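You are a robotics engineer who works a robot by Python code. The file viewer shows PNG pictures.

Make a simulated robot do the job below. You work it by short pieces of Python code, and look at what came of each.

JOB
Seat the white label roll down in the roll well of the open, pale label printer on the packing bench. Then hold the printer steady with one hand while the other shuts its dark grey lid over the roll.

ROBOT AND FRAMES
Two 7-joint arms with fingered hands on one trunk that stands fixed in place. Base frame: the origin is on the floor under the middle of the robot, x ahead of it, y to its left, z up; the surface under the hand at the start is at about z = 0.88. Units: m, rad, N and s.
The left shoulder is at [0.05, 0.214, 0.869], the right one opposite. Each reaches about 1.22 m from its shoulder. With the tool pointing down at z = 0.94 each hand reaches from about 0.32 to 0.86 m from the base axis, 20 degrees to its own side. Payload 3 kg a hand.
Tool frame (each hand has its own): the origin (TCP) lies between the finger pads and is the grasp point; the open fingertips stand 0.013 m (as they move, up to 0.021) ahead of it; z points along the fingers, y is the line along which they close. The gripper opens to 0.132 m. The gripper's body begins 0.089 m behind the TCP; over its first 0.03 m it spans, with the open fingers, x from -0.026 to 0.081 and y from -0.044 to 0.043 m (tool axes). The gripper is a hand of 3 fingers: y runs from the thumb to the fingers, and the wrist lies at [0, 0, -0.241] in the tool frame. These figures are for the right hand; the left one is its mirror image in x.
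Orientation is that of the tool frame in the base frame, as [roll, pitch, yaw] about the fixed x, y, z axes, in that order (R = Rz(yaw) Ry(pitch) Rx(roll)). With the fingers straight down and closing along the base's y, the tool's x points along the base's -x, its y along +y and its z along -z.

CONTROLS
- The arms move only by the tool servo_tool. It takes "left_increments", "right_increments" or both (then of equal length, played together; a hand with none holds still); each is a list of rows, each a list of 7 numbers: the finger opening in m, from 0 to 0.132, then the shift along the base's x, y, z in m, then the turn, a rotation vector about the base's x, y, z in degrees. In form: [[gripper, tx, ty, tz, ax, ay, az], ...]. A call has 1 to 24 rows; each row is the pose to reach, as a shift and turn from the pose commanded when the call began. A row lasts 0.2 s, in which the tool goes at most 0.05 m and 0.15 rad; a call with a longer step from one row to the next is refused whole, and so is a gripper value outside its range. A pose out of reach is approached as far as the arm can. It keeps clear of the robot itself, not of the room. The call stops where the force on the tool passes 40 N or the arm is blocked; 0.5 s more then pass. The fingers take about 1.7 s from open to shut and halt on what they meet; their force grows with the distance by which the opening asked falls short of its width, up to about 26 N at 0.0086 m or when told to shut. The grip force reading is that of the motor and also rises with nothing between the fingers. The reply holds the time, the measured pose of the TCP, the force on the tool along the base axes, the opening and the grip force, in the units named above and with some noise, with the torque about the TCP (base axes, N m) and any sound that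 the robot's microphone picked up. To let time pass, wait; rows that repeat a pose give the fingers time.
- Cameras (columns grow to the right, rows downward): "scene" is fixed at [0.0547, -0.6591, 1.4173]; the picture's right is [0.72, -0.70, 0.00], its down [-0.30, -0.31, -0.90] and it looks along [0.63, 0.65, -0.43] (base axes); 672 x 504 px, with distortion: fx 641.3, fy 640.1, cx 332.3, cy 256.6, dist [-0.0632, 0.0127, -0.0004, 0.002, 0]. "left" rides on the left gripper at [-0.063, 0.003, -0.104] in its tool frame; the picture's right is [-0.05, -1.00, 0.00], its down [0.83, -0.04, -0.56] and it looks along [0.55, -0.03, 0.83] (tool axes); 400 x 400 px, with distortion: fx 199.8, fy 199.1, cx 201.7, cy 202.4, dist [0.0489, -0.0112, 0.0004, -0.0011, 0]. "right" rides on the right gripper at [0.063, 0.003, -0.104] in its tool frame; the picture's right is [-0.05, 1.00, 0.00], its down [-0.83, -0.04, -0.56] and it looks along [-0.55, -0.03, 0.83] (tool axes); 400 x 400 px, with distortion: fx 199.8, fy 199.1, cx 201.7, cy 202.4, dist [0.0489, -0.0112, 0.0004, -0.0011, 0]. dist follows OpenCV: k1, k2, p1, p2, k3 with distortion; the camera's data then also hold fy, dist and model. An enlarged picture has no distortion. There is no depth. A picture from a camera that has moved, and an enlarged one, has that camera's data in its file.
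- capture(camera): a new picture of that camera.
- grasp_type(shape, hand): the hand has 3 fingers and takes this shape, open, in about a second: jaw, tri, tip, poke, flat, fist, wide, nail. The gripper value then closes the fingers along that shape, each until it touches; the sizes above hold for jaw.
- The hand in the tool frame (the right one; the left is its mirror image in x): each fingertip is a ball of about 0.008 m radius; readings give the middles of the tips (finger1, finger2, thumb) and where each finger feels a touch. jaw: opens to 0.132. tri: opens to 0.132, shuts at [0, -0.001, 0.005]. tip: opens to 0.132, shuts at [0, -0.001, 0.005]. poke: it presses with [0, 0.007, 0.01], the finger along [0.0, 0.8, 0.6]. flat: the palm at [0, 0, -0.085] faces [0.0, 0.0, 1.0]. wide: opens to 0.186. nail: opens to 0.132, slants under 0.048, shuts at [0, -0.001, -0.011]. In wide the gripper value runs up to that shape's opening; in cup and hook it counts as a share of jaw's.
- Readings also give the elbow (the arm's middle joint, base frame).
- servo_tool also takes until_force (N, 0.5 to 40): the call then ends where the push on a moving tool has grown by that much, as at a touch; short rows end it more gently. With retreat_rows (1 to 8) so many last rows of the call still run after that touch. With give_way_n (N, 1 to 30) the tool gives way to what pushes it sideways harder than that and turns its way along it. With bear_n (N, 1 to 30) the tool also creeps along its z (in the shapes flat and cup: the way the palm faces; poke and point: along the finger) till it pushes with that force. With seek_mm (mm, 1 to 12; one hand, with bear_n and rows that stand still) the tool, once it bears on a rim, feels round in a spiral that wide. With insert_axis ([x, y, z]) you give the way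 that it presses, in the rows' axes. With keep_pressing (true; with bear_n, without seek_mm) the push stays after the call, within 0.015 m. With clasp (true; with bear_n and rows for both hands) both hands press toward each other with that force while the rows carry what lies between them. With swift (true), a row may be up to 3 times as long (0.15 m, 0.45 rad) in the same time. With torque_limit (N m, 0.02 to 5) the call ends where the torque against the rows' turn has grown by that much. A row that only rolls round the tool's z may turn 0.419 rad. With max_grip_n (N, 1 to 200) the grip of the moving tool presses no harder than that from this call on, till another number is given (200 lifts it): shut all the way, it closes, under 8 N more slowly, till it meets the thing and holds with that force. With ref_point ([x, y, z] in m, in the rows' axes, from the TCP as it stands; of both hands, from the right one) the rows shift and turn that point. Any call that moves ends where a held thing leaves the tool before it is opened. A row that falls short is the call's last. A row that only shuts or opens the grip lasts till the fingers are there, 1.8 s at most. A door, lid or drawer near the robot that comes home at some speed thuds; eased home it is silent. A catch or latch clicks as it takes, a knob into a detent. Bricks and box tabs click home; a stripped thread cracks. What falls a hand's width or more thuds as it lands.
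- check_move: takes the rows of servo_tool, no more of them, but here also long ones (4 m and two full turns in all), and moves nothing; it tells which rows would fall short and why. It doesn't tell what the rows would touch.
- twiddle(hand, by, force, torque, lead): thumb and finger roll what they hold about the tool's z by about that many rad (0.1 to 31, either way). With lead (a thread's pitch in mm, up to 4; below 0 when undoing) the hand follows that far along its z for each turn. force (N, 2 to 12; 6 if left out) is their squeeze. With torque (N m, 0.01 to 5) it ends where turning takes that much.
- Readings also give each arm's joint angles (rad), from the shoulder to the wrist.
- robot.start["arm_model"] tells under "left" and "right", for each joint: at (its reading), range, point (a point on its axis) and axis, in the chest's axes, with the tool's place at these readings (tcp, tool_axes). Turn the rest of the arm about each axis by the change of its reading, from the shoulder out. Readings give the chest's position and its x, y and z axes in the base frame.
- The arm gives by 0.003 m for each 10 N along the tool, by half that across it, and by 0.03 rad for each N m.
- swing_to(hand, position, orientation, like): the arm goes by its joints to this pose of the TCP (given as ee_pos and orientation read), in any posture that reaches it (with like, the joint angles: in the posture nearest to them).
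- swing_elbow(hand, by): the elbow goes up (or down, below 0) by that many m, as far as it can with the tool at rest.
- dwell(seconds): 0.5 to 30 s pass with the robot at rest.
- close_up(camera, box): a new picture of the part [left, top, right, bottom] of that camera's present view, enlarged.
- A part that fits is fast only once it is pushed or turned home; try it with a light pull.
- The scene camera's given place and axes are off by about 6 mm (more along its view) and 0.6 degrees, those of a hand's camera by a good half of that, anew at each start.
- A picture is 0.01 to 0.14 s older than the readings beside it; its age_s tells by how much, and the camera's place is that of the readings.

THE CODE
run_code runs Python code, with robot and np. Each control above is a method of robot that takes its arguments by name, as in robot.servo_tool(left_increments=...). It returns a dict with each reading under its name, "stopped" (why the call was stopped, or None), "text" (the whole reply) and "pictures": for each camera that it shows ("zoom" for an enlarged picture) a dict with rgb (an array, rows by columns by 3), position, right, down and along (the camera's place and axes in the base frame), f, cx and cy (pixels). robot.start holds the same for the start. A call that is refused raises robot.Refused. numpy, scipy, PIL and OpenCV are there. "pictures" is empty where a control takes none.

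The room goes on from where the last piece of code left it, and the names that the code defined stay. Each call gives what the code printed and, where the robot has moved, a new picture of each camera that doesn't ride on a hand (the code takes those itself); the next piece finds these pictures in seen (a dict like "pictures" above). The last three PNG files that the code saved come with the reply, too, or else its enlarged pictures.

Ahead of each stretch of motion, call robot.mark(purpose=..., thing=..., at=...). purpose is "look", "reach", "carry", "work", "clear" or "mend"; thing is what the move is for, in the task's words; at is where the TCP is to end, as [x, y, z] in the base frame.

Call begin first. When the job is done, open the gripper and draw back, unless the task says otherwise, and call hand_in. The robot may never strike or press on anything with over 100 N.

Request:
begin()

```text
The code runs in /workdir/runs/start0.
time_s: 0.0
left_ee_pos: [0.4118, 0.1446, 1.2469]
left_orientation: [-3.141, 0.0, 3.023]
left_contact_force: [-0.7, 0.6, -0.6]
left_ft_torque: [0.0, -0.02, -0.04]
left_gripper_width: 0.1316
left_grasp_force: 0.0
left_shape: jaw
left_fingertips: [[-0.0117, 0.0743, 0.0043], [0.0117, 0.074, 0.0048], [0.0003, -0.0753, 0.0042]]
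left_joint angles: [-0.159, -0.005, -0.012, 0.3, 0.026, 0.653, 1.621]
left_elbow: [0.1637, 0.1875, 1.5183]
right_ee_pos: [0.4538, -0.2783, 1.2048]
right_orientation: [-3.14, 0.0, 3.021]
right_contact_force: [0.5, -0.1, 0.0]
right_ft_torque: [-0.01, 0.0, -0.02]
right_gripper_width: 0.1321
right_grasp_force: 0.2
right_shape: jaw
right_fingertips: [[0.0126, 0.0745, 0.0044], [-0.0116, 0.0742, 0.0044], [-0.0002, -0.0753, 0.0042]]
right_joint angles: [0.154, 0.021, 0.003, 0.316, -0.007, 0.606, -1.607]
right_elbow: [0.2067, -0.2408, 1.5039]
chest position: [0.0001, 0.0005, 0.9535]
chest axes: [[1.0, 0.0, 0.0], [0.0, 1.0, 0.0], [0.0, 0.0, 1.0]]
at 0 s; pictures: scene
```

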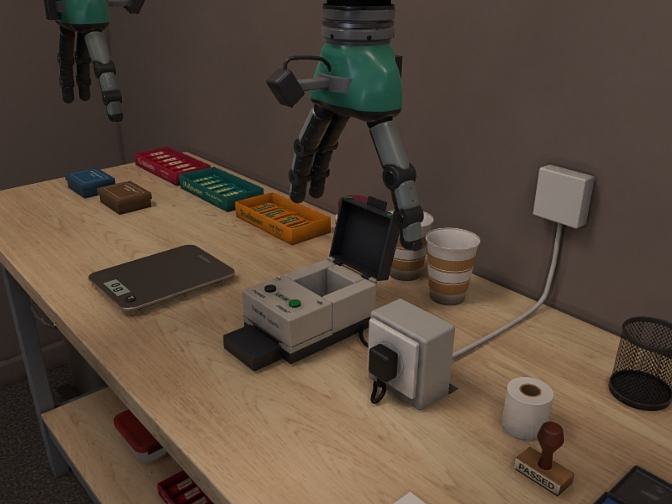

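```python
from PIL import Image
import json
print(robot.start.keys())
print({k:v for k,v in robot.start['pictures']['scene'].items() if k!='rgb'})
def save(p,name,scale=1):
    im=Image.fromarray(p['rgb'])
    if scale!=1: im=im.resize((int(im.width*scale),int(im.height*scale)),Image.LANCZOS)
    im.save(name)
L0=robot.capture(camera='left')['pictures']['left']
R0=robot.capture(camera='right')['pictures']['right']
save(L0,'L0.png',2);save(R0,'R0.png',2)
Z=robot.close_up(camera='scene',box=[210,180,430,380])['pictures']['zoom']
save(Z,'Z0.png')
print({k:v for k,v in Z.items() if k!='rgb'},Z['rgb'].shape)
print({k:v for k,v in R0.items() if k!='rgb'})
print(robot.start['arm_model'])
```

```text
dict_keys(['stopped', 'text', 'time_s', 'left_ee_pos', 'left_orientation', 'left_contact_force', 'left_ft_torque', 'left_gripper_width', 'left_grasp_force', 'left_shape', 'left_fingertips', 'left_joint angles', 'left_elbow', 'right_ee_pos', 'right_orientation', 'right_contact_force', 'right_ft_torque', 'right_gripper_width', 'right_grasp_force', 'right_shape', 'right_fingertips', 'right_joint angles', 'right_elbow', 'chest position', 'chest axes', 'pictures', 'arm_model'])
{'position': array([ 0.0547, -0.6591,  1.4173]), 'right': array([ 0.7164, -0.6977,  0.    ]), 'down': array([-0.2974, -0.3054, -0.9046]), 'along': array([ 0.6312,  0.648 , -0.4263]), 'f': 641.3, 'cx': 332.3, 'cy': 256.6, 'fy': 640.1, 'dist': array([-0.0632,  0.0127, -0.0004,  0.002 ,  0.    ]), 'model': 'radial', 'age_s': 0.047}
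{'position': array([ 0.0547, -0.6591,  1.4173]), 'right': array([ 0.7164, -0.6977,  0.    ]), 'down': array([-0.2974, -0.3054, -0.9046]), 'along': array([ 0.6312,  0.648 , -0.4263]), 'f': 1609.8, 'cx': 367.5, 'cy': 193.3, 'age_s': 0.047} (506, 672, 3)
{'position': array([ 0.3933, -0.2677,  1.3102]), 'right': array([ 1.696e-01,  9.856e-01, -5.000e-04]), 'down': array([ 0.8202, -0.1408,  0.5545]), 'along': array([ 0.5465, -0.0943, -0.8322]), 'f': 199.8, 'cx': 201.7, 'cy': 202.4, 'fy': 199.1, 'dist': array([ 0.0489, -0.0112,  0.0004, -0.0011,  0.    ]), 'model': 'radial', 'age_s': 0.03}
{'left': {'at': [-0.159, -0.00489, -0.01222, 0.30002, 0.02653, 0.65206, 1.62124], 'range': [[-2.46091, 2.46091], [-0.41888, 0.64577], [-0.62832, 0.62832], [-0.29671, 0.64577], [-2.86234, 2.86234], [-0.68068, 0.68068], [-3.00197, 3.00197]], 'point': [[0.05, 0.2137, -0.085], [0.0489, 0.2139, 0.1515], [0.0466, 0.2134, 0.303], [0.1648, 0.188, 0.5625], [0.234, 0.1762, 0.591], [0.4112, 0.146, 0.5354], [0.4112, 0.146, 0.4754]], 'axis': [[0.0, 0.0, 1.0], [0.475, 2.9622, 0.0], [-1.9746, 0.3166, -0.0291], [0.6317, 3.9486, 0.0984], [-0.9135, 0.1555, -0.3759], [0.5035, 2.9574, 0.0], [-0.0001, 0.0, 1.0]], 'slides': [False, False, False, False, False, False, False], 'tcp': [0.4112, 0.146, 0.2941], 'tool_axes': [[-0.993, 0.118, -0.0001], [0.118, 0.993, 0.0], [0.0001, 0.0, -1.0]]}, 'right': {'at': [0.15289, 0.02025, 0.00349, 0.31608, -0.00716, 0.60545, -1.60762], 'range': [[-2.46091, 2.46091], [-0.41888, 0.64577], [-0.62832, 0.62832], [-0.29671, 0.64577], [-2.86234, 2.86234], [-0.68068, 0.68068], [-3.00197, 3.00197]], 'point': [[0.05, -0.2138, -0.085], [0.0546, -0.2145, 0.1514], [0.0636, -0.2161, 0.3027], [0.2067, -0.2399, 0.5474], [0.2793, -0.2513, 0.5658], [0.4547, -0.2787, 0.4927], [0.4547, -0.2787, 0.4327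]], 'axis': [[0.0, 0.0, -1.0], [0.4571, 2.965, 0.0], [1.973, -0.3041, -0.1217], [0.6111, 3.953, 0.0275], [0.9584, -0.1498, 0.2431], [0.4635, 2.964, -0.0001], [-0.0001, 0.0, -1.0]], 'slides': [False, False, False, False, False, False, False], 'tcp': [0.4547, -0.2787, 0.2514], 'tool_axes': [[-0.993, 0.1179, 0.0001], [0.1179, 0.993, 0.0], [-0.0001, 0.0, -1.0]]}}
at 0 s; pictures: L0.png, R0.png, Z0.png
```

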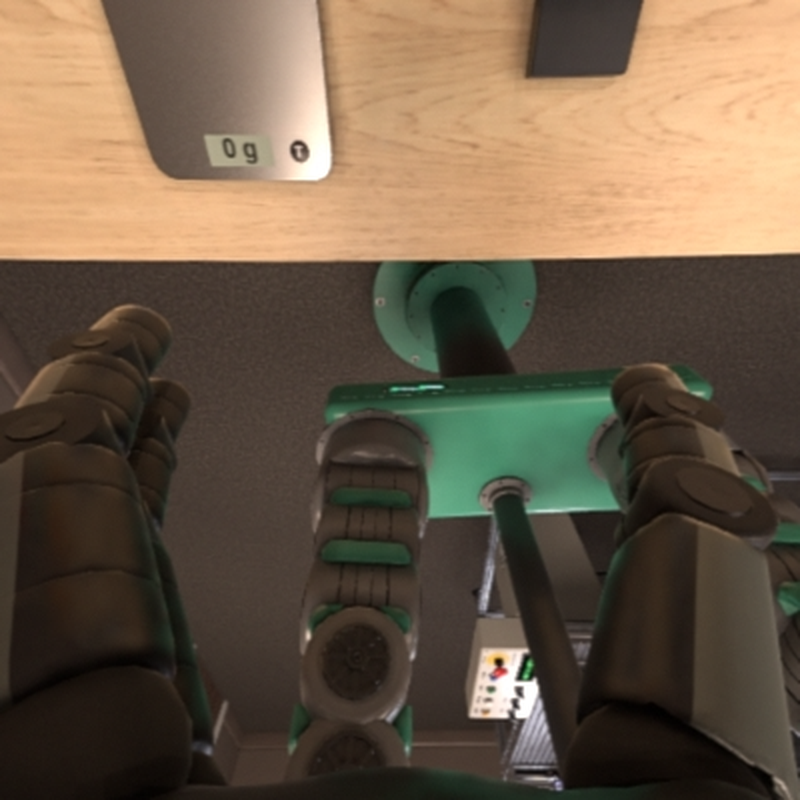

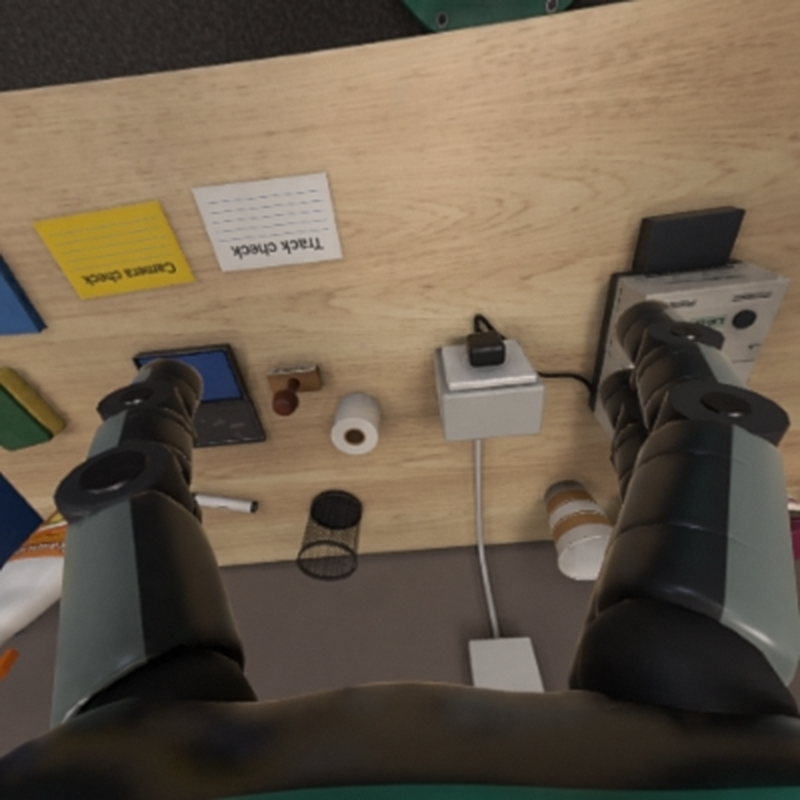

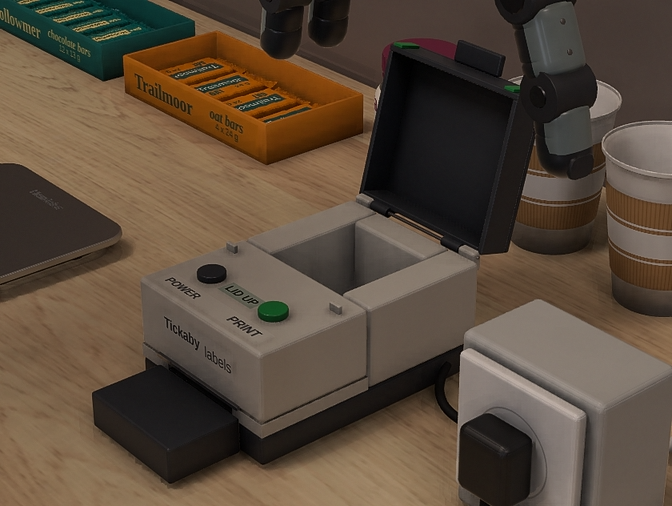

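```python
Z1=robot.close_up(camera='scene',box=[270,185,410,325])['pictures']['zoom']; save(Z1,'Z1.png',1.5)
Z2=robot.close_up(camera='scene',box=[470,360,600,500])['pictures']['zoom']; save(Z2,'Z2.png',1.5)
Z3=robot.close_up(camera='right',box=[130,165,230,265])['pictures']['zoom']; save(Z3,'Z3.png',1.5)
for z in (Z1,Z2,Z3): print({k:v for k,v in z.items() if k!='rgb'},z['rgb'].shape)
```

```text
{'position': array([ 0.0547, -0.6591,  1.4173]), 'right': array([ 0.7164, -0.6977,  0.    ]), 'down': array([-0.2974, -0.3054, -0.9046]), 'along': array([ 0.6312,  0.648 , -0.4263]), 'f': 2308.5, 'cx': 308.3, 'cy': 258.5, 'age_s': 0.047} (506, 672, 3)
{'position': array([ 0.0547, -0.6591,  1.4173]), 'right': array([ 0.7164, -0.6977,  0.    ]), 'down': array([-0.2974, -0.3054, -0.9046]), 'along': array([ 0.6312,  0.648 , -0.4263]), 'f': 2245.2, 'cx': -382.4, 'cy': -364.2, 'age_s': 0.047} (506, 672, 3)
{'position': array([ 0.3933, -0.2677,  1.3102]), 'right': array([ 1.696e-01,  9.856e-01, -5.000e-04]), 'down': array([ 0.8202, -0.1408,  0.5545]), 'along': array([ 0.5465, -0.0943, -0.8322]), 'f': 799.7, 'cx': 285.8, 'cy': 149.8, 'age_s': 0.03} (400, 400, 3)
at 0 s; pictures: Z1.png, Z2.png, Z3.png
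```

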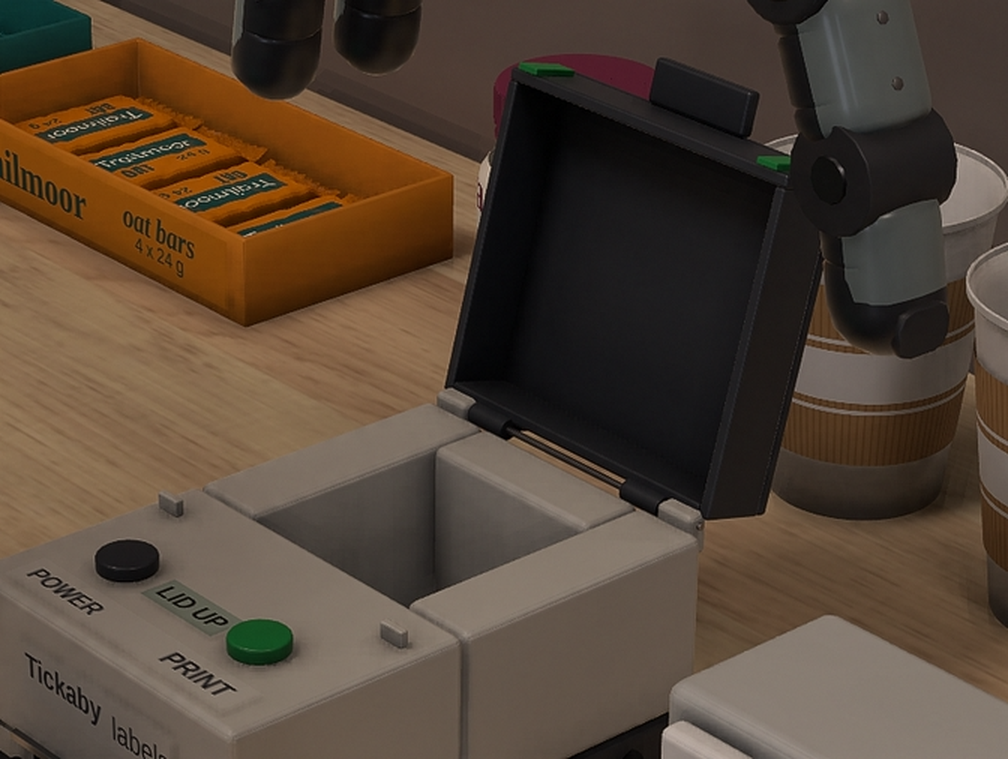

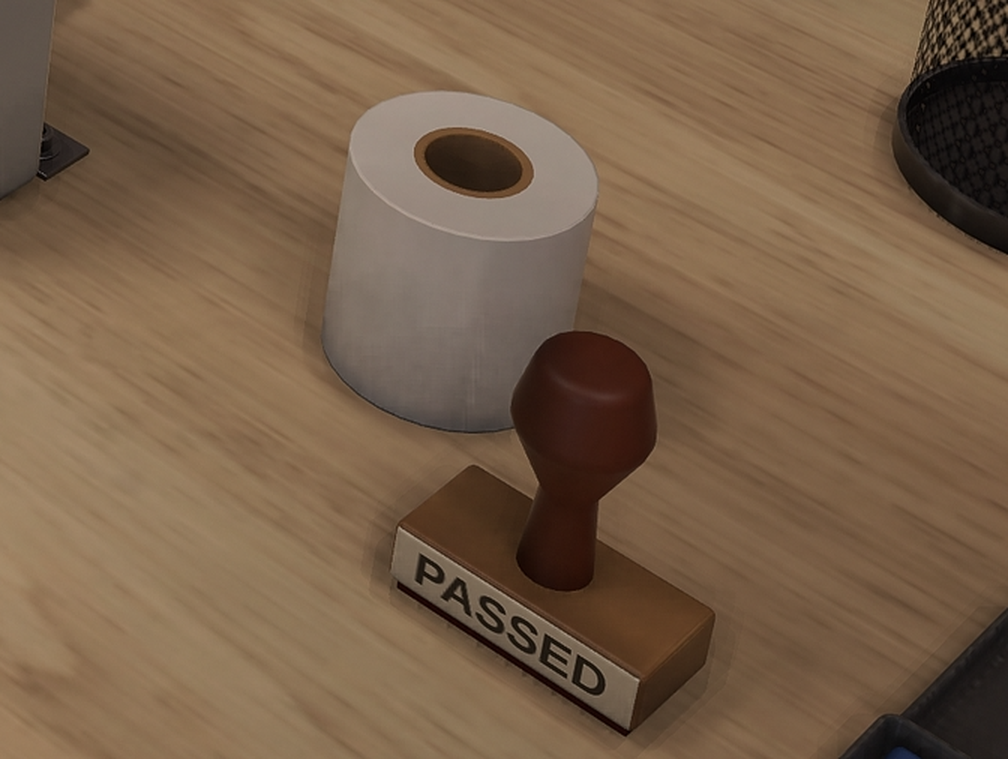

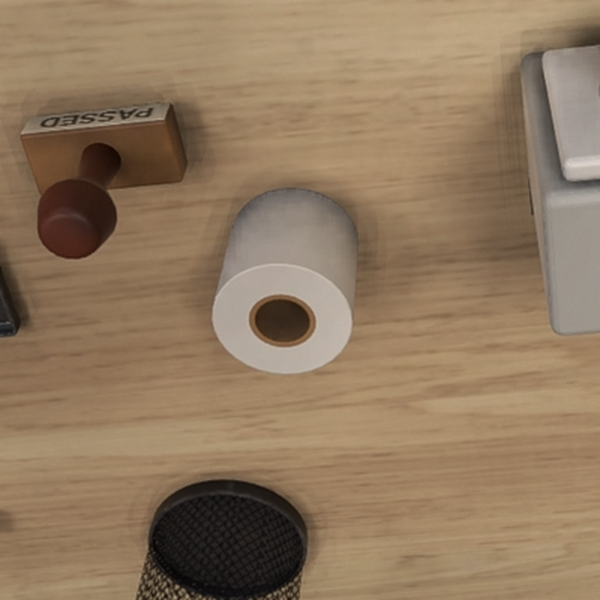

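```python
import cv2
from scipy.spatial.transform import Rotation as Rot
np.set_printoptions(precision=4,suppress=True)
def ray(p,u,v,s=1.0):
    u=(u+0.5)/s-0.5; v=(v+0.5)/s-0.5
    if 'dist' in p and p['dist'] is not None:
        K=np.array([[p['f'],0,p['cx']],[0,p.get('fy',p['f']),p['cy']],[0,0,1]])
        x,y=cv2.undistortPoints(np.array([[[u,v]]],float),K,np.array(p['dist'],float))[0,0]
    else:
        x=(u-p['cx'])/p['f']; y=(v-p['cy'])/p['f']
    d=x*np.array(p['right'])+y*np.array(p['down'])+np.array(p['along'])
    return np.array(p['position']),d/np.linalg.norm(d)
def onz(p,u,v,z,s=1.0):
    o,d=ray(p,u,v,s); return o+d*(z-o[2])/d[2]
def tri(*rs):
    A=np.zeros((3,3));b=np.zeros(3)
    for o,d in rs:
        M=np.eye(3)-np.outer(d,d);A+=M;b+=M@o
    X=np.linalg.solve(A,b)
    return X,[float(np.linalg.norm(np.cross(X-o,d))) for o,d in rs]
def proj(p,X,s=1.0):
    q=np.array(X)-np.array(p['position'])
    c=np.array([q@p['right'],q@p['down'],q@p['along']])
    if 'dist' in p and p['dist'] is not None:
        K=np.array([[p['f'],0,p['cx']],[0,p.get('fy',p['f']),p['cy']],[0,0,1]])
        uv=cv2.projectPoints(c[None],np.zeros(3),np.zeros(3),K,np.array(p['dist'],float))[0][0,0]
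    else: uv=np.array([c[0]/c[2]*p['f']+p['cx'],c[1]/c[2]*p['f']+p['cy']])
    return (uv+0.5)*s-0.5
S0=robot.start['pictures']['scene']
print('roll top',tri(ray(Z2,474,162,1.5),ray(Z3,282.5,320,1.5)))
print('stamp corner bottom', tri(ray(Z2,629,735,1.5),ray(Z3,23,125,1.5)))
print('stamp top front right', tri(ray(Z2,640,678,1.5),ray(Z3,22,134,1.5)))
print('stamp top front left', tri(ray(Z2,398,526,1.5),ray(Z3,165,119,1.5)))
for z in (0.93,0.935,0.94):
    print(z,onz(Z2,350,148,z,1.5),onz(Z2,598,186,z,1.5),onz(Z3,213,315,z,1.5),onz(Z3,353,322,z,1.5))
print('bottom', onz(Z2,450,431,0.88,1.5),onz(Z2,323,335,0.88,1.5),onz(Z3,295,188,0.88,1.5))
Z4=robot.close_up(camera='right',box=[280,85,400,225])['pictures']['zoom']; save(Z4,'Z4.png',2)
Z5=robot.close_up(camera='scene',box=[210,265,350,385])['pictures']['zoom']; save(Z5,'Z5.png',1.5)
Z6=robot.close_up(camera='scene',box=[320,170,490,340])['pictures']['zoom']; save(Z6,'Z6.png',1.5)
```

```text
roll top (array([ 0.6714, -0.3739,  0.9379]), [0.0008323213495056939, 0.0008323213495053278])
stamp corner bottom (array([ 0.5922, -0.4654,  0.8871]), [0.003905296601648645, 0.003905296601648726])
stamp top front right (array([ 0.5927, -0.4634,  0.899 ]), [0.0013905676541623828, 0.0013905676541623815])
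stamp top front left (array([ 0.5954, -0.406 ,  0.8994]), [0.0015248575288508881, 0.0015248575288510733])
0.93 [ 0.6642 -0.3459  0.93  ] [ 0.6928 -0.3939  0.93  ] [ 0.6711 -0.4035  0.93  ] [ 0.6841 -0.3489  0.93  ]
0.935 [ 0.6579 -0.3491  0.935 ] [ 0.6863 -0.3967  0.935 ] [ 0.6674 -0.4017  0.935 ] [ 0.6802 -0.3478  0.935 ]
0.94 [ 0.6517 -0.3524  0.94  ] [ 0.6797 -0.3994  0.94  ] [ 0.6638 -0.3999  0.94  ] [ 0.6764 -0.3467  0.94  ]
bottom [ 0.6496 -0.3881  0.88  ] [ 0.6577 -0.3492  0.88  ] [ 0.6478 -0.369   0.88  ]
at 0 s; pictures: Z4.png, Z5.png, Z6.png
```

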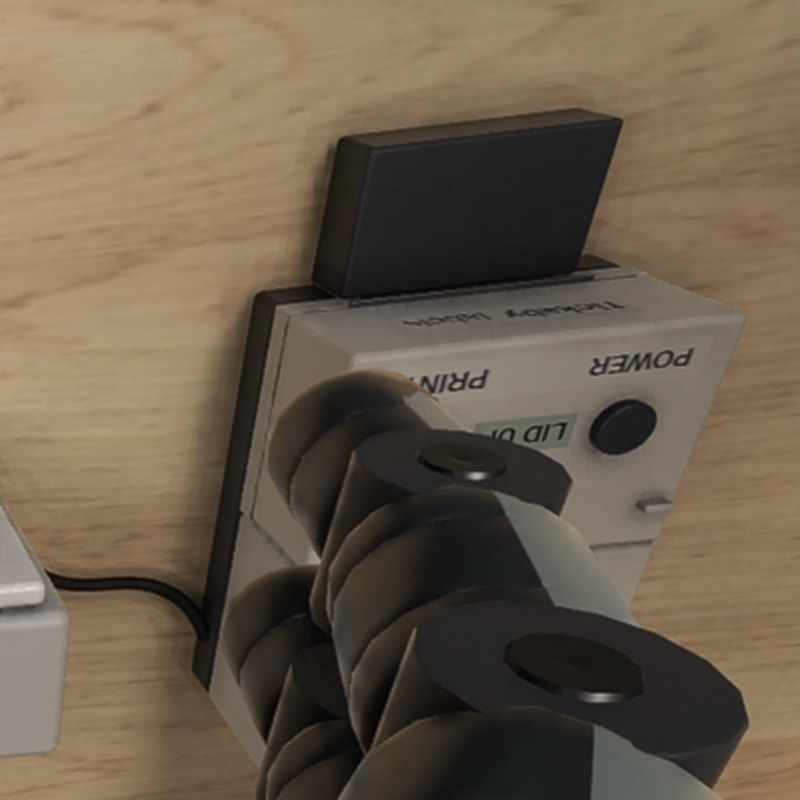

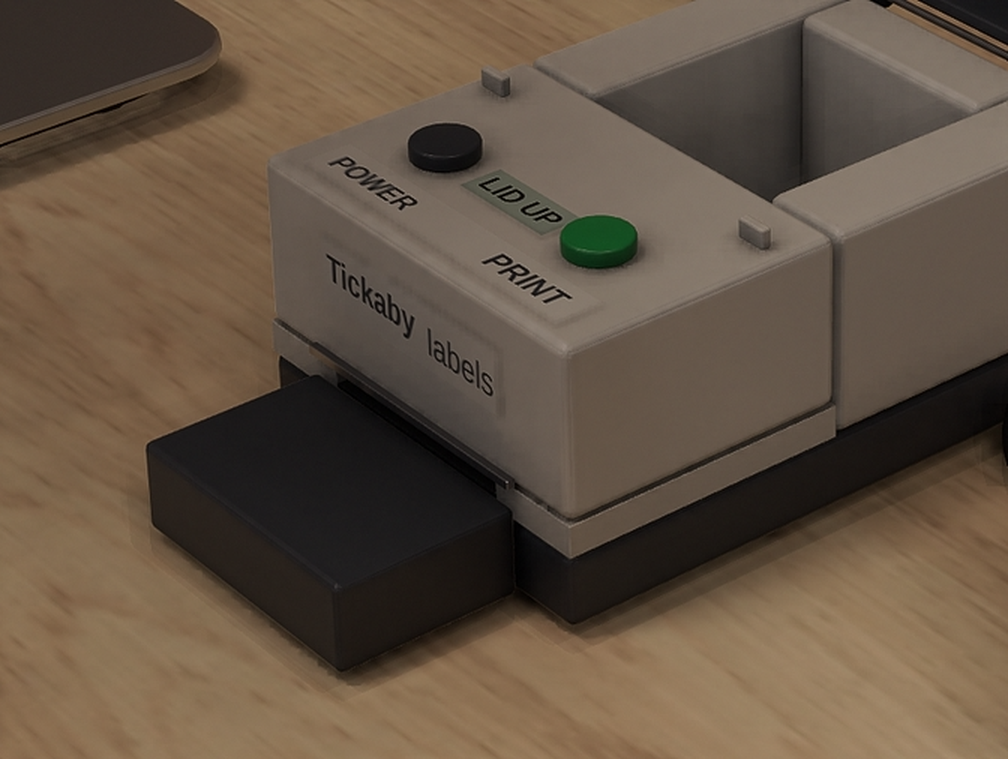

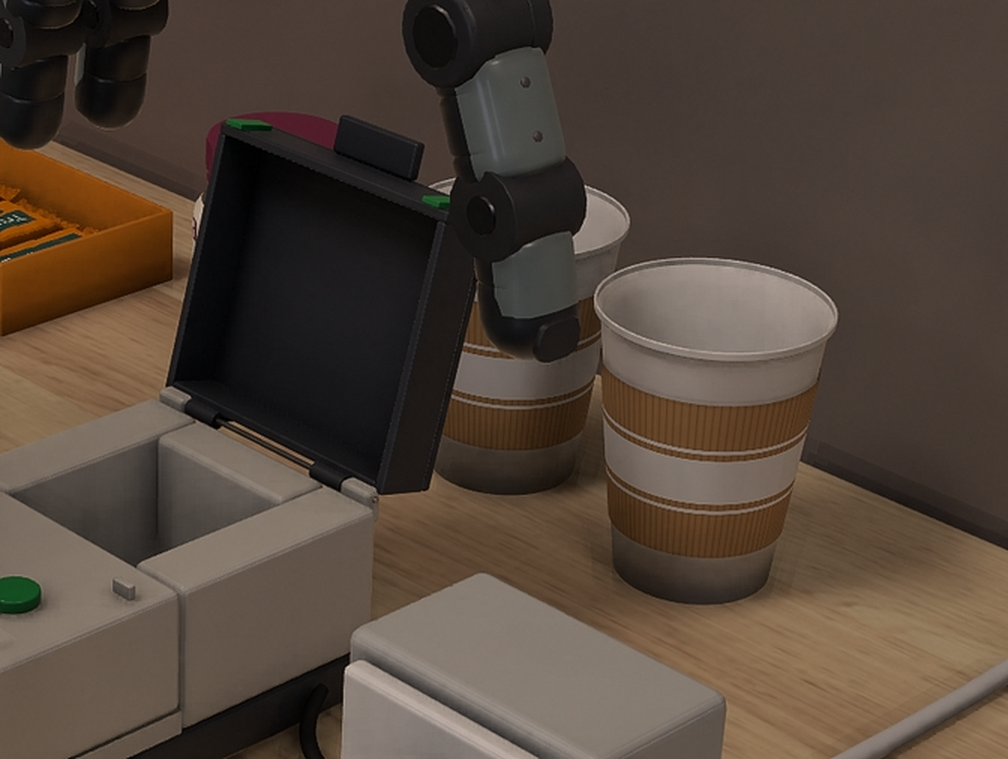

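```python
Z7=robot.close_up(camera='left',box=[240,0,340,100])['pictures']['zoom']; save(Z7,'Z7.png',2)
print('power',tri(ray(Z5,445,141,1.5),ray(Z4,626,428,2)))
print('tab L',tri(ray(Z5,496,72,1.5),ray(Z4,657,508,2)))
print('body top FL',tri(ray(Z5,270,161,1.5),ray(Z4,744,314,2)))
print('body top FR',tri(ray(Z5,570,350,1.5),ray(Z4,352,357,2)))
print('tray top FL',tri(ray(Z5,147,446,1.5),ray(Z4,622,119,2),ray(L0,528,76,2)))
print('tray top FR',tri(ray(Z5,336,587,1.5),ray(Z4,372,151,2),ray(L0,627,73,2)))
print('tray bot FR',tri(ray(Z5,342,672,1.5),ray(Z4,338,138,2)))
print('base bot FR',tri(ray(Z5,576,625,1.5),ray(Z4,254,293,2)))
```

```text
power (array([0.5763, 0.0045, 0.971 ]), [0.0025667364551130952, 0.0025667364551132193])
tab L (array([0.6051, 0.02  , 0.9734]), [0.002683391512404026, 0.002683391512404036])
body top FL (array([0.5479, 0.0352, 0.9639]), [0.002939728482427964, 0.0029397284824280038])
body top FR (array([ 0.5417, -0.0795,  0.9645]), [0.0020277027492184383, 0.0020277027492183316])
tray top FL (array([0.5047, 0.0317, 0.9023]), [0.004252598772375398, 0.004587802914759825, 0.00174584357690472])
tray top FR (array([ 0.4993, -0.0493,  0.9061]), [0.004159091180620081, 0.0037268703327286382, 0.002080010889149452])
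tray bot FR (array([ 0.4951, -0.0543,  0.8896]), [0.0031006308058040537, 0.0031006308058039844])
base bot FR (array([ 0.543 , -0.0777,  0.891 ]), [0.0024941322326625546, 0.0024941322326625212])
at 0 s; pictures: Z7.png
```

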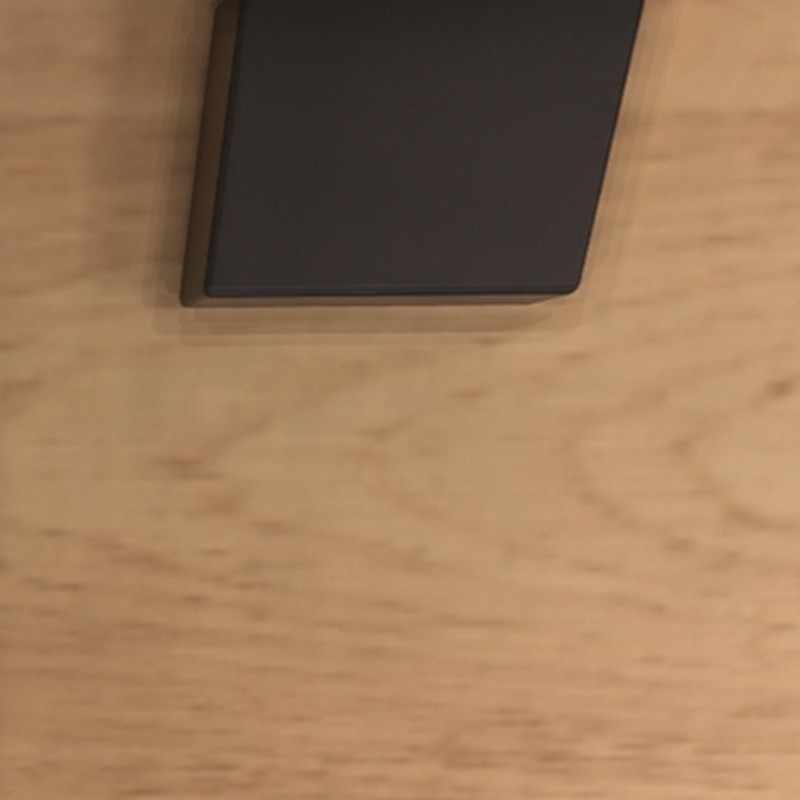

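```python
for z in (0.955,0.96,0.965):
    print('z',z)
    for n,(u,v) in dict(wFL=(257,520),wBL=(437,449),wBR=(590,531),wFR=(410,607),bBL=(428,406),bBR=(697,543),seamL=(203,490),seamR=(463,640),FR=(234,737)).items():
        print('  ',n,onz(Z1,u,v,z,1.5))
    print('   FL',onz(Z5,270,161,z,1.5),'FR',onz(Z5,570,350,z,1.5))
print('bottom',onz(Z5,576,625,0.88,1.5),onz(Z5,342,672,0.88,1.5),onz(Z5,153,526,0.88,1.5))
Z8=robot.close_up(camera='scene',box=[280,90,440,260])['pictures']['zoom']; save(Z8,'Z8.png',1.5)
Z9=robot.close_up(camera='scene',box=[20,0,160,130])['pictures']['zoom']; save(Z9,'Z9.png',1.5)
def toolR(o): return Rot.from_euler('xyz',o).as_matrix()
for h,Zz in (('right',Z8),('left',Z9)):
    p=np.array(robot.start[h+'_ee_pos']);R=toolR(robot.start[h+'_orientation'])
    for t in robot.start[h+'_fingertips']:
        X=p+R@np.array(t); print(h,X,proj(Zz,X,1.5))
```

```text
z 0.955
   wFL [0.6339 0.0209 0.955 ]
   wBL [0.7035 0.0181 0.955 ]
   wBR [ 0.6981 -0.0511  0.955 ]
   wFR [ 0.6298 -0.0478  0.955 ]
   bBL [0.7224 0.0418 0.955 ]
   bBR [ 0.7146 -0.0776  0.955 ]
   seamL [0.6352 0.0465 0.955 ]
   seamR [ 0.6274 -0.0713  0.955 ]
   FR [ 0.5496 -0.0665  0.955 ]
   FL [0.5564 0.052  0.955 ] FR [ 0.5504 -0.0659  0.955 ]
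z 0.96
   wFL [0.6276 0.0136 0.96  ]
   wBL [0.6965 0.0108 0.96  ]
   wBR [ 0.6911 -0.0577  0.96  ]
   wFR [ 0.6236 -0.0545  0.96  ]
   bBL [0.7152 0.0342 0.96  ]
   bBR [ 0.7075 -0.0839  0.96  ]
   seamL [0.6289 0.0389 0.96  ]
   seamR [ 0.6212 -0.0777  0.96  ]
   FR [ 0.5442 -0.0729  0.96  ]
   FL [0.5509 0.0443 0.96  ] FR [ 0.545  -0.0723  0.96  ]
z 0.965
   wFL [0.6214 0.0062 0.965 ]
   wBL [0.6895 0.0034 0.965 ]
   wBR [ 0.6842 -0.0643  0.965 ]
   wFR [ 0.6174 -0.0611  0.965 ]
   bBL [0.7079 0.0266 0.965 ]
   bBR [ 0.7004 -0.0902  0.965 ]
   seamL [0.6226 0.0312 0.965 ]
   seamR [ 0.615 -0.084  0.965]
   FR [ 0.5388 -0.0793  0.965 ]
   FL [0.5455 0.0366 0.965 ] FR [ 0.5397 -0.0787  0.965 ]
bottom [ 0.5513 -0.0637  0.88  ] [ 0.5012 -0.0407  0.88  ] [0.5055 0.0382 0.88  ]
right [ 0.4503 -0.2028  1.2003] [225.5204 472.9894]
right [ 0.4742 -0.206   1.2003] [313.4248 451.5496]
right [ 0.4449 -0.3531  1.2007] [730.7748 671.2622]
left [0.4322 0.217  1.2426] [499.9996 570.5846]
left [0.4089 0.2195 1.2421] [403.6333 584.5002]
left [0.4026 0.0699 1.2427] [673.9053 686.4551]
at 0 s; pictures: Z8.png, Z9.png
```

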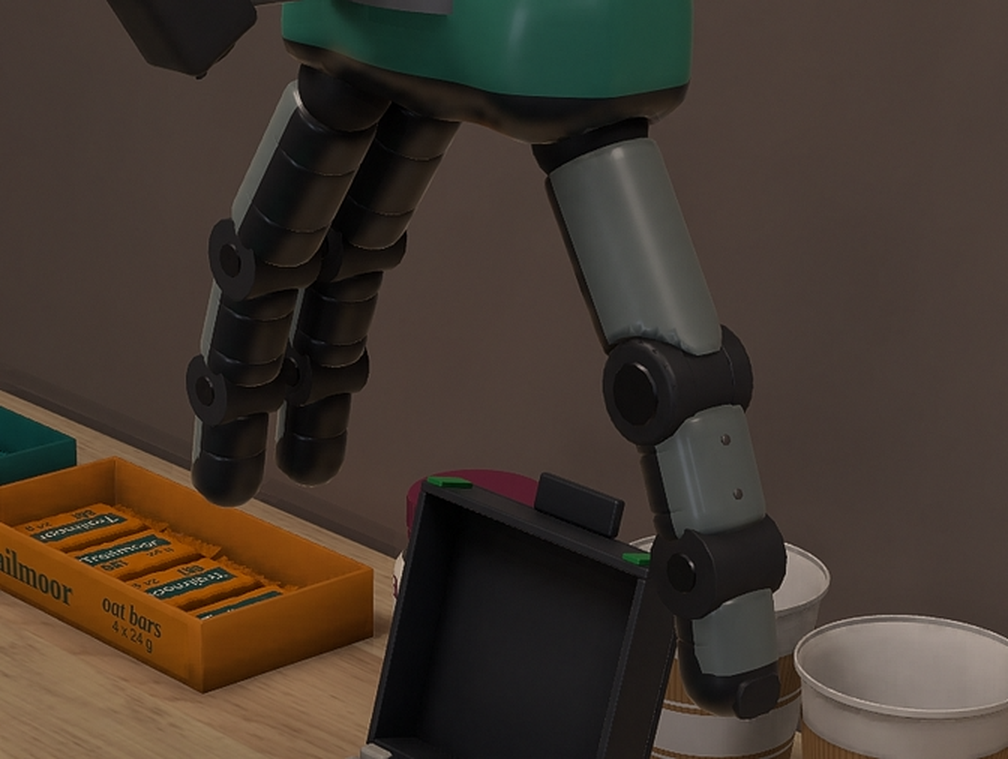

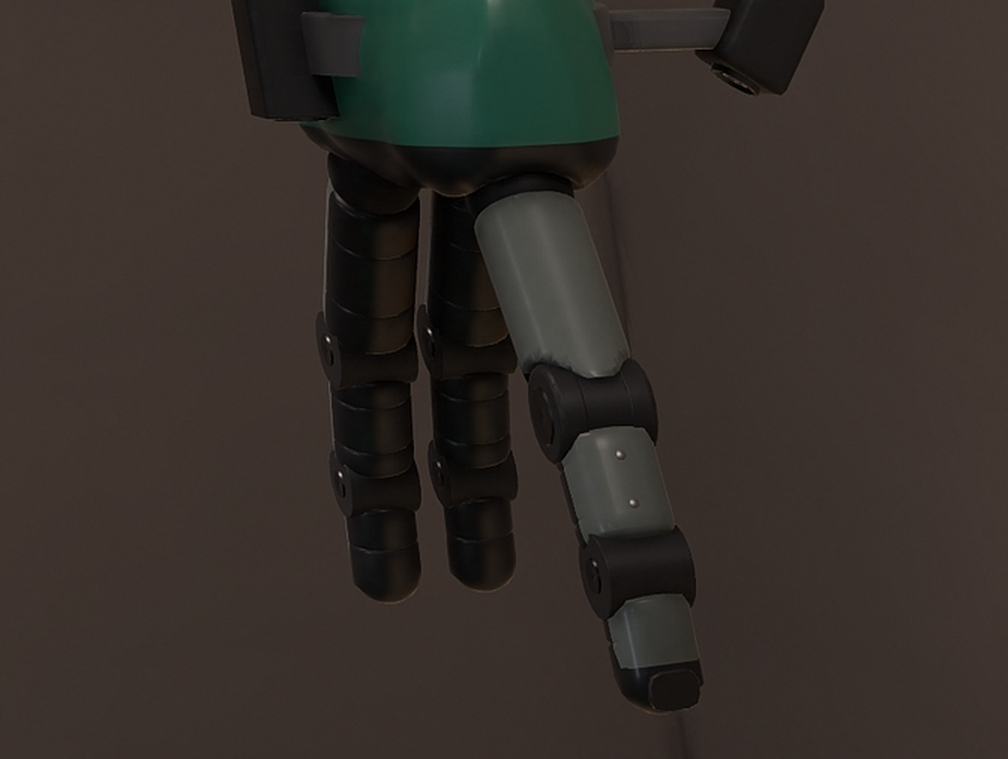

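```python
from scipy.optimize import least_squares
def adj(p,d):
    # d: 3 shift, 3 rotvec (base axes)
    q=dict(p);R=Rot.from_rotvec(d[3:6]).as_matrix()
    q['position']=np.array(p['position'])+d[:3]
    for k in('right','down','along'): q[k]=R@np.array(p[k])
    return q
obs=[] # (name, cam, pic, u, v, s, sigma_px(in displayed px))
def O(n,c,p,u,v,s,sg=2.0): obs.append((n,c,p,u,v,s,sg))
O('roll','s',Z2,474,162,1.5);O('roll','r',Z3,282.5,320,1.5,1.5)
O('st1','s',Z2,640,678,1.5,3);O('st1','r',Z3,22,134,1.5)
O('st2','s',Z2,398,526,1.5,3);O('st2','r',Z3,165,119,1.5)
O('pw','s',Z5,445,141,1.5);O('pw','r',Z4,626,428,2)
O('tabL','s',Z5,496,72,1.5,3);O('tabL','r',Z4,657,508,2,3)
O('FL','s',Z5,270,161,1.5,3);O('FL','r',Z4,744,314,2,3)
O('FR','s',Z5,570,350,1.5,3);O('FR','r',Z4,352,357,2,3)
O('tFL','s',Z5,147,446,1.5,3);O('tFL','r',Z4,622,119,2,3);O('tFL','l',Z7,207,293,2,3)
O('tFR','s',Z5,336,587,1.5,3);O('tFR','r',Z4,372,151,2,3);O('tFR','l',Z7,579,289,2,3)
O('tbFR','s',Z5,342,672,1.5,3);O('tbFR','r',Z4,338,138,2,3)
O('tbFL','s',Z5,152,527,1.5,3);O('tbFL','l',Z7,181,305,2,3);O('tbFL','r',Z4,582,108,2,3)
O('bFR','s',Z5,576,625,1.5,3);O('bFR','r',Z4,254,293,2,3)
known={}
for h,Zz,uv in (('right',Z8,[(228,472),(312,452),(724,677)]),('left',Z9,[(482,559),(387,570),(655,673)])):
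    p=np.array(robot.start[h+'_ee_pos']);R=toolR(robot.start[h+'_orientation'])
    for i,t in enumerate(robot.start[h+'_fingertips']):
        known[h+str(i)]=p+R@np.array(t);O(h+str(i),'s',Zz,*uv[i],1.5,8)
ontable=['tbFR','tbFL','bFR']
def solve(obs,verbose=True):
    names=sorted({o[0] for o in obs if o[0] not in known})
    X0=[tri(*[ray(o[2],o[3],o[4],o[5]) for o in obs if o[0]==n])[0] for n in names]
    ci={'s':0,'r':1,'l':2}
    def res(x):
        r=[]
        D=x[:18].reshape(3,6);X=dict(zip(names,x[19:].reshape(-1,3)));X.update(known)
        r+=list(D[0,:3]/0.005)+list(D[0,3:]/np.radians(0.45))
        for k in(1,2): r+=list(D[k,:3]/0.003)+list(D[k,3:]/np.radians(0.3))
        r.append((x[18]-0.88)/0.004)
        for n,c,p,u,v,s,sg in obs:
            r+=list((proj(adj(p,D[ci[c]]),X[n],s)-[u,v])/sg)
        for n in ontable: r.append((X[n][2]-x[18])/0.0007)
        return np.array(r)
    sol=least_squares(res,np.r_[np.zeros(18),0.88,np.ravel(X0)],x_scale=0.01)
    D=sol.x[:18].reshape(3,6);X=dict(zip(names,sol.x[19:].reshape(-1,3)))
    if verbose:
        print('cost',sol.cost,'table',sol.x[18]);print(D[:,:3],np.degrees(D[:,3:]))
        for n in names:print(n,X[n])
    return D,X
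D,X=solve(obs)
```

```text
cost 4.829613333030553 table 0.8825974783863452
[[ 0.0009  0.0032  0.0011]
 [ 0.0004  0.0021  0.0019]
 [-0.0006  0.0004  0.0001]] [[-0.3622 -0.06   -0.1761]
 [ 0.1812 -0.0409 -0.0534]
 [ 0.0341  0.0563  0.004 ]]
FL [0.5554 0.0447 0.9563]
FR [ 0.5483 -0.0729  0.9577]
bFR [ 0.5499 -0.0709  0.8827]
pw [0.5853 0.0147 0.9622]
roll [ 0.6774 -0.3732  0.9339]
st1 [ 0.5968 -0.4634  0.8958]
st2 [ 0.5999 -0.4055  0.8957]
tFL [0.5049 0.0302 0.9044]
tFR [ 0.5003 -0.0482  0.9056]
tabL [0.616  0.032  0.9634]
tbFL [0.5046 0.0306 0.8825]
tbFR [ 0.5004 -0.0481  0.8827]
at 0 s; pictures: none, as the robot has not moved
```

```python
A=lambda p,k=0: adj(p,D[k])
zt=0.9575
P={}
for n,(u,v) in dict(wFL=(257,520),wBL=(437,449),wBR=(590,531),wFR=(410,607),bBL=(428,406),bBR=(697,543),seamL=(203,490),seamR=(463,640),FR=(234,737)).items():
    P[n]=onz(A(Z1),u,v,zt,1.5);print('  ',n,P[n])
P['FL']=onz(A(Z5),270,161,zt,1.5)
ex=(P['bBR']-P['FR'])+(P['bBL']-P['FL']);ex/=np.linalg.norm(ex);ey=np.array([-ex[1],ex[0],0]);ez=np.array([0,0,1.])
print('yaw',np.degrees(np.arctan2(ex[1],ex[0])),'front edge',np.degrees(np.arctan2(*(P['FL']-P['FR'])[[0,1]])))
W=(P['wFL']+P['wBL']+P['wBR']+P['wFR'])/4;print('W',W)
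loc=lambda X:np.array([(X-W)@ex,(X-W)@ey,X[2]-W[2]])
for n in P:print(n,loc(P[n]))
def onplane(p,u,v,s,pt,n):
    o,d=ray(p,u,v,s);return o+d*((pt-o)@n)/(d@n)
hw=0.059
for n,(u,v,y) in dict(hingeR=(699,525,-hw),lidRimBotR=(706,517,-hw),lidTopBotR=(765,514,-hw),lidRimTopR=(783,187,-hw),lidRimTopL=(514,69,hw),lidRimBotL=(446,386,hw),tabLtop=(661,59,0.021),tabRtop=(750,94,-0.021),tabRtopb=(759,92,-0.021),tabRbot=(742,136,-0.021),tabLbot=(650,100,0.021),tabR=(395,625,-0.046),print=(260,636,-0.024)).items():
    print(n,loc(onplane(A(Z1),u,v,1.5,W+ey*y,ey)))
print('roll', [onz(A(Z2),u,v,0.934,1.5) for u,v in ((350,148),(598,186))],[onz(A(Z3,1),u,v,0.934,1.5) for u,v in ((213,315),(353,322))])
print('bottom', onz(A(Z2),450,431,0.8825,1.5),onz(A(Z2),323,335,0.8825,1.5),onz(A(Z3,1),295,188,0.8825,1.5))
print('cups',onz(A(Z6),690,570,0.8825,1.5),onz(A(Z6),505,462,0.8825,1.5))
print('cup top',onz(A(Z6),715,308,0.9925,1.5),onz(A(Z6),715,308,0.98,1.5))
print('socket',[onz(A(Z6),u,v,0.975,1.5) for u,v in ((352,632),(482,572),(724,698))])
```

```text
wFL [0.6311 0.0121 0.9575]
   wBL [0.7    0.0092 0.9575]
   wBR [ 0.695  -0.0587  0.9575]
   wFR [ 0.6273 -0.0553  0.9575]
   bBL [0.7186 0.0324 0.9575]
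   bBR [ 0.7116 -0.0847  0.9575]
   seamL [0.6322 0.0372 0.9575]
   seamR [ 0.625  -0.0784  0.9575]
   FR [ 0.5479 -0.0735  0.9575]
yaw -3.7493997430086594 front edge 3.108326267569801
W [ 0.6634 -0.0232  0.9575]
wFL [-0.0345  0.0331  0.    ]
wBL [0.0345 0.0347 0.    ]
wBR [ 0.0339 -0.0334  0.    ]
wFR [-0.0339 -0.0345  0.    ]
bBL [0.0515 0.0591 0.    ]
bBR [ 0.0522 -0.0583  0.    ]
seamL [-0.0351  0.0582  0.    ]
seamR [-0.0347 -0.0576  0.    ]
FR [-0.112  -0.0578  0.    ]
FL [-0.1133  0.0586  0.    ]
hingeR [ 0.052  -0.059   0.0061]
lidRimBotR [ 0.0547 -0.059   0.0078]
lidTopBotR [ 0.0787 -0.059   0.0006]
lidRimTopR [ 0.0796 -0.059   0.1018]
lidRimTopL [0.085  0.059  0.1017]
lidRimBotL [0.0587 0.059  0.0046]
tabLtop [0.1092 0.021  0.1098]
tabRtop [ 0.1041 -0.021   0.1122]
tabRtopb [ 0.1078 -0.021   0.1119]
tabRbot [ 0.1016 -0.021   0.0999]
tabLbot [0.1052 0.021  0.0979]
tabR [-0.0487 -0.046   0.0047]
print [-0.0774 -0.024   0.0023]
roll [array([ 0.6613, -0.3503,  0.934 ]), array([ 0.69  , -0.3978,  0.934 ])] [array([ 0.6699, -0.3997,  0.934 ]), array([ 0.683 , -0.3454,  0.934 ])]
bottom [ 0.6492 -0.3913  0.8825] [ 0.6571 -0.3527  0.8825] [ 0.6479 -0.3657  0.8825]
cups [ 0.8724 -0.1079  0.8825] [0.892  0.0009 0.8825]
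cup top [ 0.874  -0.107   0.9925] [ 0.898  -0.0909  0.98  ]
socket [array([ 0.6246, -0.1539,  0.975 ]), array([ 0.6824, -0.1572,  0.975 ]), array([ 0.6754, -0.2561,  0.975 ])]
at 0 s; pictures: none, as the robot has not moved
```

```python
p=np.array(robot.start['right_ee_pos']);R=toolR(robot.start['right_orientation'])
for n,(u,v,x) in dict(tip=(724,677,0),dj=(716,568,0),mj=(680,385,0),base=(590,135,0),f1dj=(232,385,0.012),f1mj=(262,255,0.012),f1base=(345,90,0.012),f1tip=(228,472,0.012)).items():
    print(n,R.T@(onplane(A(Z8),u,v,1.5,p+R[:,0]*x,R[:,0])-p))
p=np.array(robot.start['left_ee_pos']);R=toolR(robot.start['left_orientation'])
for n,(u,v,y) in dict(boxb1=(252,116,0.0),boxb2=(338,116,0.0),camlow=(755,96,0),camout=(825,10,0),palmL=(302,128,0.02),palmR=(618,150,-0.02)).items():
    print(n,R.T@(onplane(A(Z9),u,v,1.5,p+R[:,1]*y,R[:,1])-p))
print('socket',tri(ray(A(Z6),482,572,1.5),ray(A(R0,1),541,433,2)),tri(ray(A(Z6),724,698,1.5),ray(A(R0,1),446,440,2)))
def Rtool(yaw,tilt=0,roll=0):
    # yaw deg about z; tilt: fingers swing forward (+x) by deg
    return (Rot.from_euler('z',yaw,degrees=True)*Rot.from_euler('y',-tilt,degrees=True)*Rot.from_euler('x',roll,degrees=True)*Rot.from_matrix(np.diag([-1.,1,-1])))
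cmd={h:[np.array(robot.start[h+'_ee_pos']),Rot.from_euler('xyz',robot.start[h+'_orientation']),0.132] for h in('left','right')}
def row(h,p,R,g):
    return [float(g)]+[float(x) for x in (np.array(p)-cmd[h][0])]+[float(x) for x in np.degrees((R*cmd[h][1].inv()).as_rotvec())]
wl=lambda x,y,z:W+ex*x+ey*y+ez*z
for tilt in (45,60,70):
    print(tilt,Rtool(-3.6,tilt).as_matrix()[:,2],robot.check_move(left_increments=[row('left',wl(-0.09,0,-0.025),Rtool(-3.6,tilt),0.132)])['text'])
print(robot.check_move(right_increments=[row('right',[0.677,-0.373,0.93],Rtool(-3.6),0.08),row('right',[0.677,-0.373,1.05],Rtool(-3.6),0.08),row('right',wl(0,0,0.1),Rtool(-3.6),0.08),row('right',wl(0,0,0.01),Rtool(-3.6),0.08),row('right',wl(0,0,0.15),Rtool(-3.6),0.08),row('right',wl(0.12,0,0.15),Rtool(-3.6),0.08),row('right',wl(0.12,0,0.08),Rtool(-3.6),0.08),row('right',wl(-0.03,0,0.03),Rtool(-3.6,-15),0.08)])['text'])
Za=robot.close_up(camera='scene',box=[335,185,405,237])['pictures']['zoom']; 
Image.fromarray(np.clip((Za['rgb']/255.)**0.6*255,0,255).astype('uint8')).resize((1008,759),Image.LANCZOS).save('Za.png')
```

```text
tip [ 0.     -0.0749  0.005 ]
dj [-0.     -0.0711 -0.0159]
mj [ 0.     -0.059  -0.0483]
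base [ 0.     -0.0317 -0.0894]
f1dj [ 0.012   0.0694 -0.0168]
f1mj [ 0.012   0.0573 -0.0487]
f1base [ 0.012   0.028  -0.0887]
f1tip [0.012  0.0716 0.004 ]
boxb1 [ 0.043  -0.     -0.1045]
boxb2 [ 0.0258 -0.     -0.1037]
camlow [-0.0654 -0.     -0.1037]
camout [-0.0841 -0.     -0.1211]
palmL [ 0.0281  0.02   -0.1   ]
palmR [-0.0257 -0.02   -0.0958]
socket (array([ 0.6666, -0.1693,  0.9858]), [0.0003979549429583661, 0.0003979549429582621]) (array([ 0.659 , -0.2662,  0.9862]), [0.0005163426142106821, 0.0005163426142108028])
45 [ 0.7057 -0.0444 -0.7071] every row is in reach
left fingertips at the last pose, as now bent (base frame): [[0.59, 0.057, 0.938], [0.573, 0.058, 0.921], [0.571, -0.091, 0.931]]
60 [ 0.8643 -0.0544 -0.5   ] left hand would fall short: row 1 (row 1: joint 4 at its end (1 is at the shoulder); short by 0.07 m and 0.192 rad; no clear posture reaches the last pose from here; it does with the tool turned by [0.017, 0.262, 0.0] rad about the base axes)
left fingertips at the last pose, as now bent (base frame): [[0.588, 0.057, 0.941], [0.576, 0.058, 0.921], [0.572, -0.091, 0.931]]
70 [ 0.9378 -0.059  -0.342 ] left hand would fall short: row 1 (row 1: joint 4 at its end (1 is at the shoulder); short by 0.119 m and 0.384 rad; no clear posture reaches the last pose from here; it does with the tool turned by [0.07, 0.175, 0.175] rad about the base axes)
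left fingertips at the last pose, as now bent (base frame): [[0.586, 0.057, 0.943], [0.578, 0.058, 0.92], [0.572, -0.091, 0.932]]
right hand would fall short: row 6, 7, 8 (row 6: joint 6 at its end (1 is at the shoulder); short by 0.084 m and 0.0 rad; another posture of the arm reaches the last pose)
right fingertips at the last pose, as now bent (base frame): [[0.626, 0.053, 0.986], [0.649, 0.052, 0.98], [0.629, -0.096, 0.984]]
at 0 s; pictures: scene, Za.png
```

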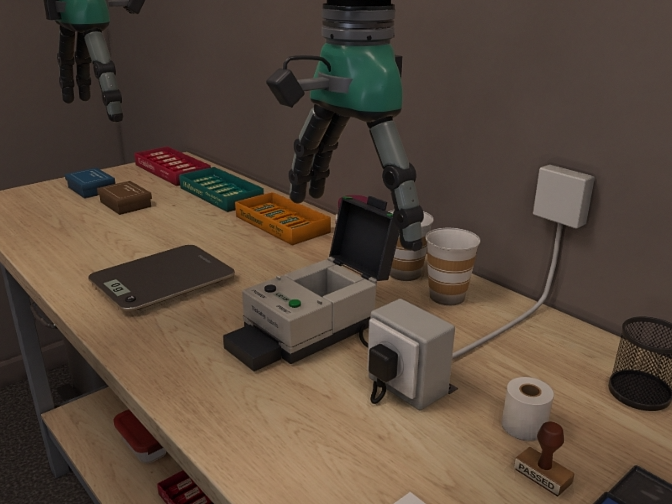

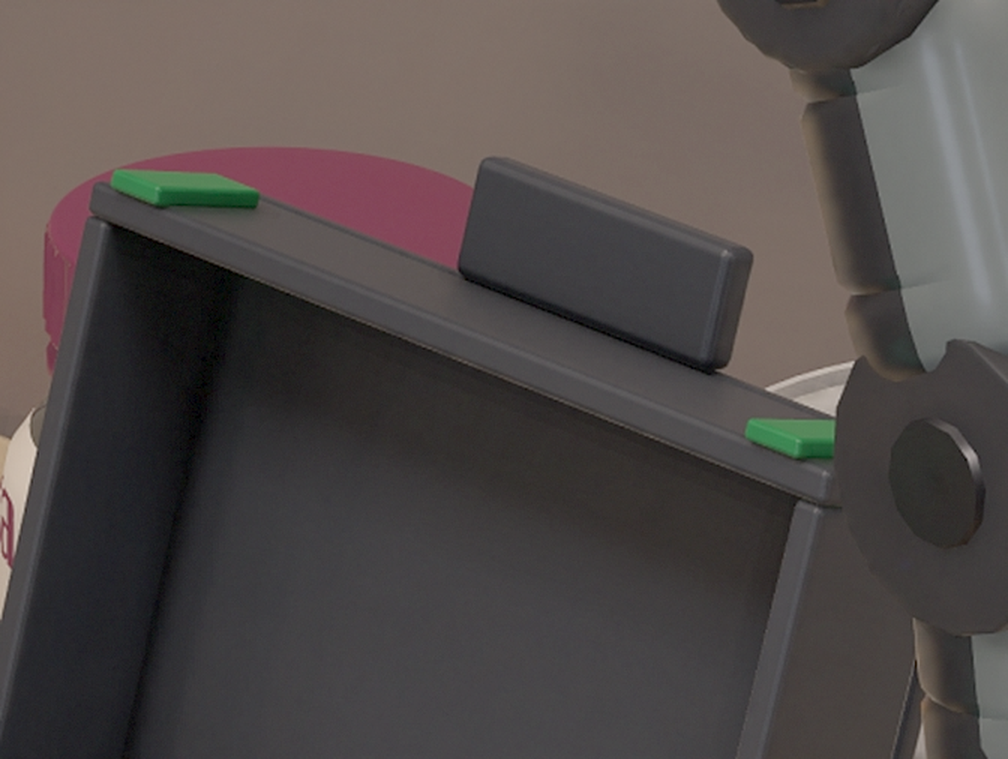

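```python
print('pen cup',onz(A(R0,1),337,510,0.8825,2),onz(A(S0),642,387,0.8825),onz(A(R0,1),362,508,0.8825,2))
YAW=-3.6
def RR(tilt=0): # right hand: fingers on far side, camera to the left
    return Rot.from_euler('z',YAW,degrees=True)*Rot.from_euler('y',-tilt,degrees=True)*Rot.from_euler('z',-90,degrees=True)*Rot.from_matrix(np.diag([-1.,1,-1]))
def RL(tilt): return Rtool(YAW,tilt)
print(RR().as_matrix())
seqR=[([0.677,-0.373,1.0],0),([0.677,-0.373,0.93],0),([0.677,-0.373,1.06],0),(wl(0,0,0.1),0),(wl(0,0,0.015),0),(wl(0.02,0,0.12),5),(wl(0.085,0,0.13),15),(wl(0.09,0,0.095),15),(wl(0.01,0,0.11),5),(wl(-0.055,0,0.04),0),(wl(-0.03,0,0.12),0)]
for sb,tl in (([0.52,0.0,1.06],35),([0.52,0.0,1.06],40),([0.52,-0.014,1.02],40)):
    seqL=[(sb,tl)]*5+[(wl(-0.125,0,0.015),45)]+[(wl(-0.1,0,-0.0135),45)]*5
    r=robot.check_move(right_increments=[row('right',p,RR(t),0.05) for p,t in seqR],left_increments=[row('left',p,RL(t),0.132) for p,t in seqL])
    print(r['text'])
```

```text
pen cup [ 0.8517 -0.4492  0.8825] [ 0.8602 -0.4496  0.8825] [ 0.8543 -0.41    0.8825]
[[ 0.0628  0.998   0.    ]
 [ 0.998  -0.0628  0.    ]
 [ 0.      0.     -1.    ]]
every row is in reach
left fingertips at the last pose, as now bent (base frame): [[0.58, 0.058, 0.95], [0.563, 0.059, 0.933], [0.561, -0.09, 0.942]]
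right fingertips at the last pose, as now bent (base frame): [[0.709, -0.014, 1.073], [0.707, -0.038, 1.073], [0.559, -0.017, 1.074]]
every row is in reach
left fingertips at the last pose, as now bent (base frame): [[0.58, 0.058, 0.95], [0.563, 0.059, 0.933], [0.561, -0.09, 0.942]]
right fingertips at the last pose, as now bent (base frame): [[0.709, -0.014, 1.073], [0.707, -0.038, 1.073], [0.559, -0.017, 1.074]]
every row is in reach
left fingertips at the last pose, as now bent (base frame): [[0.58, 0.058, 0.95], [0.563, 0.059, 0.933], [0.561, -0.09, 0.942]]
right fingertips at the last pose, as now bent (base frame): [[0.709, -0.014, 1.073], [0.707, -0.038, 1.073], [0.559, -0.017, 1.074]]
at 0 s; pictures: scene
```

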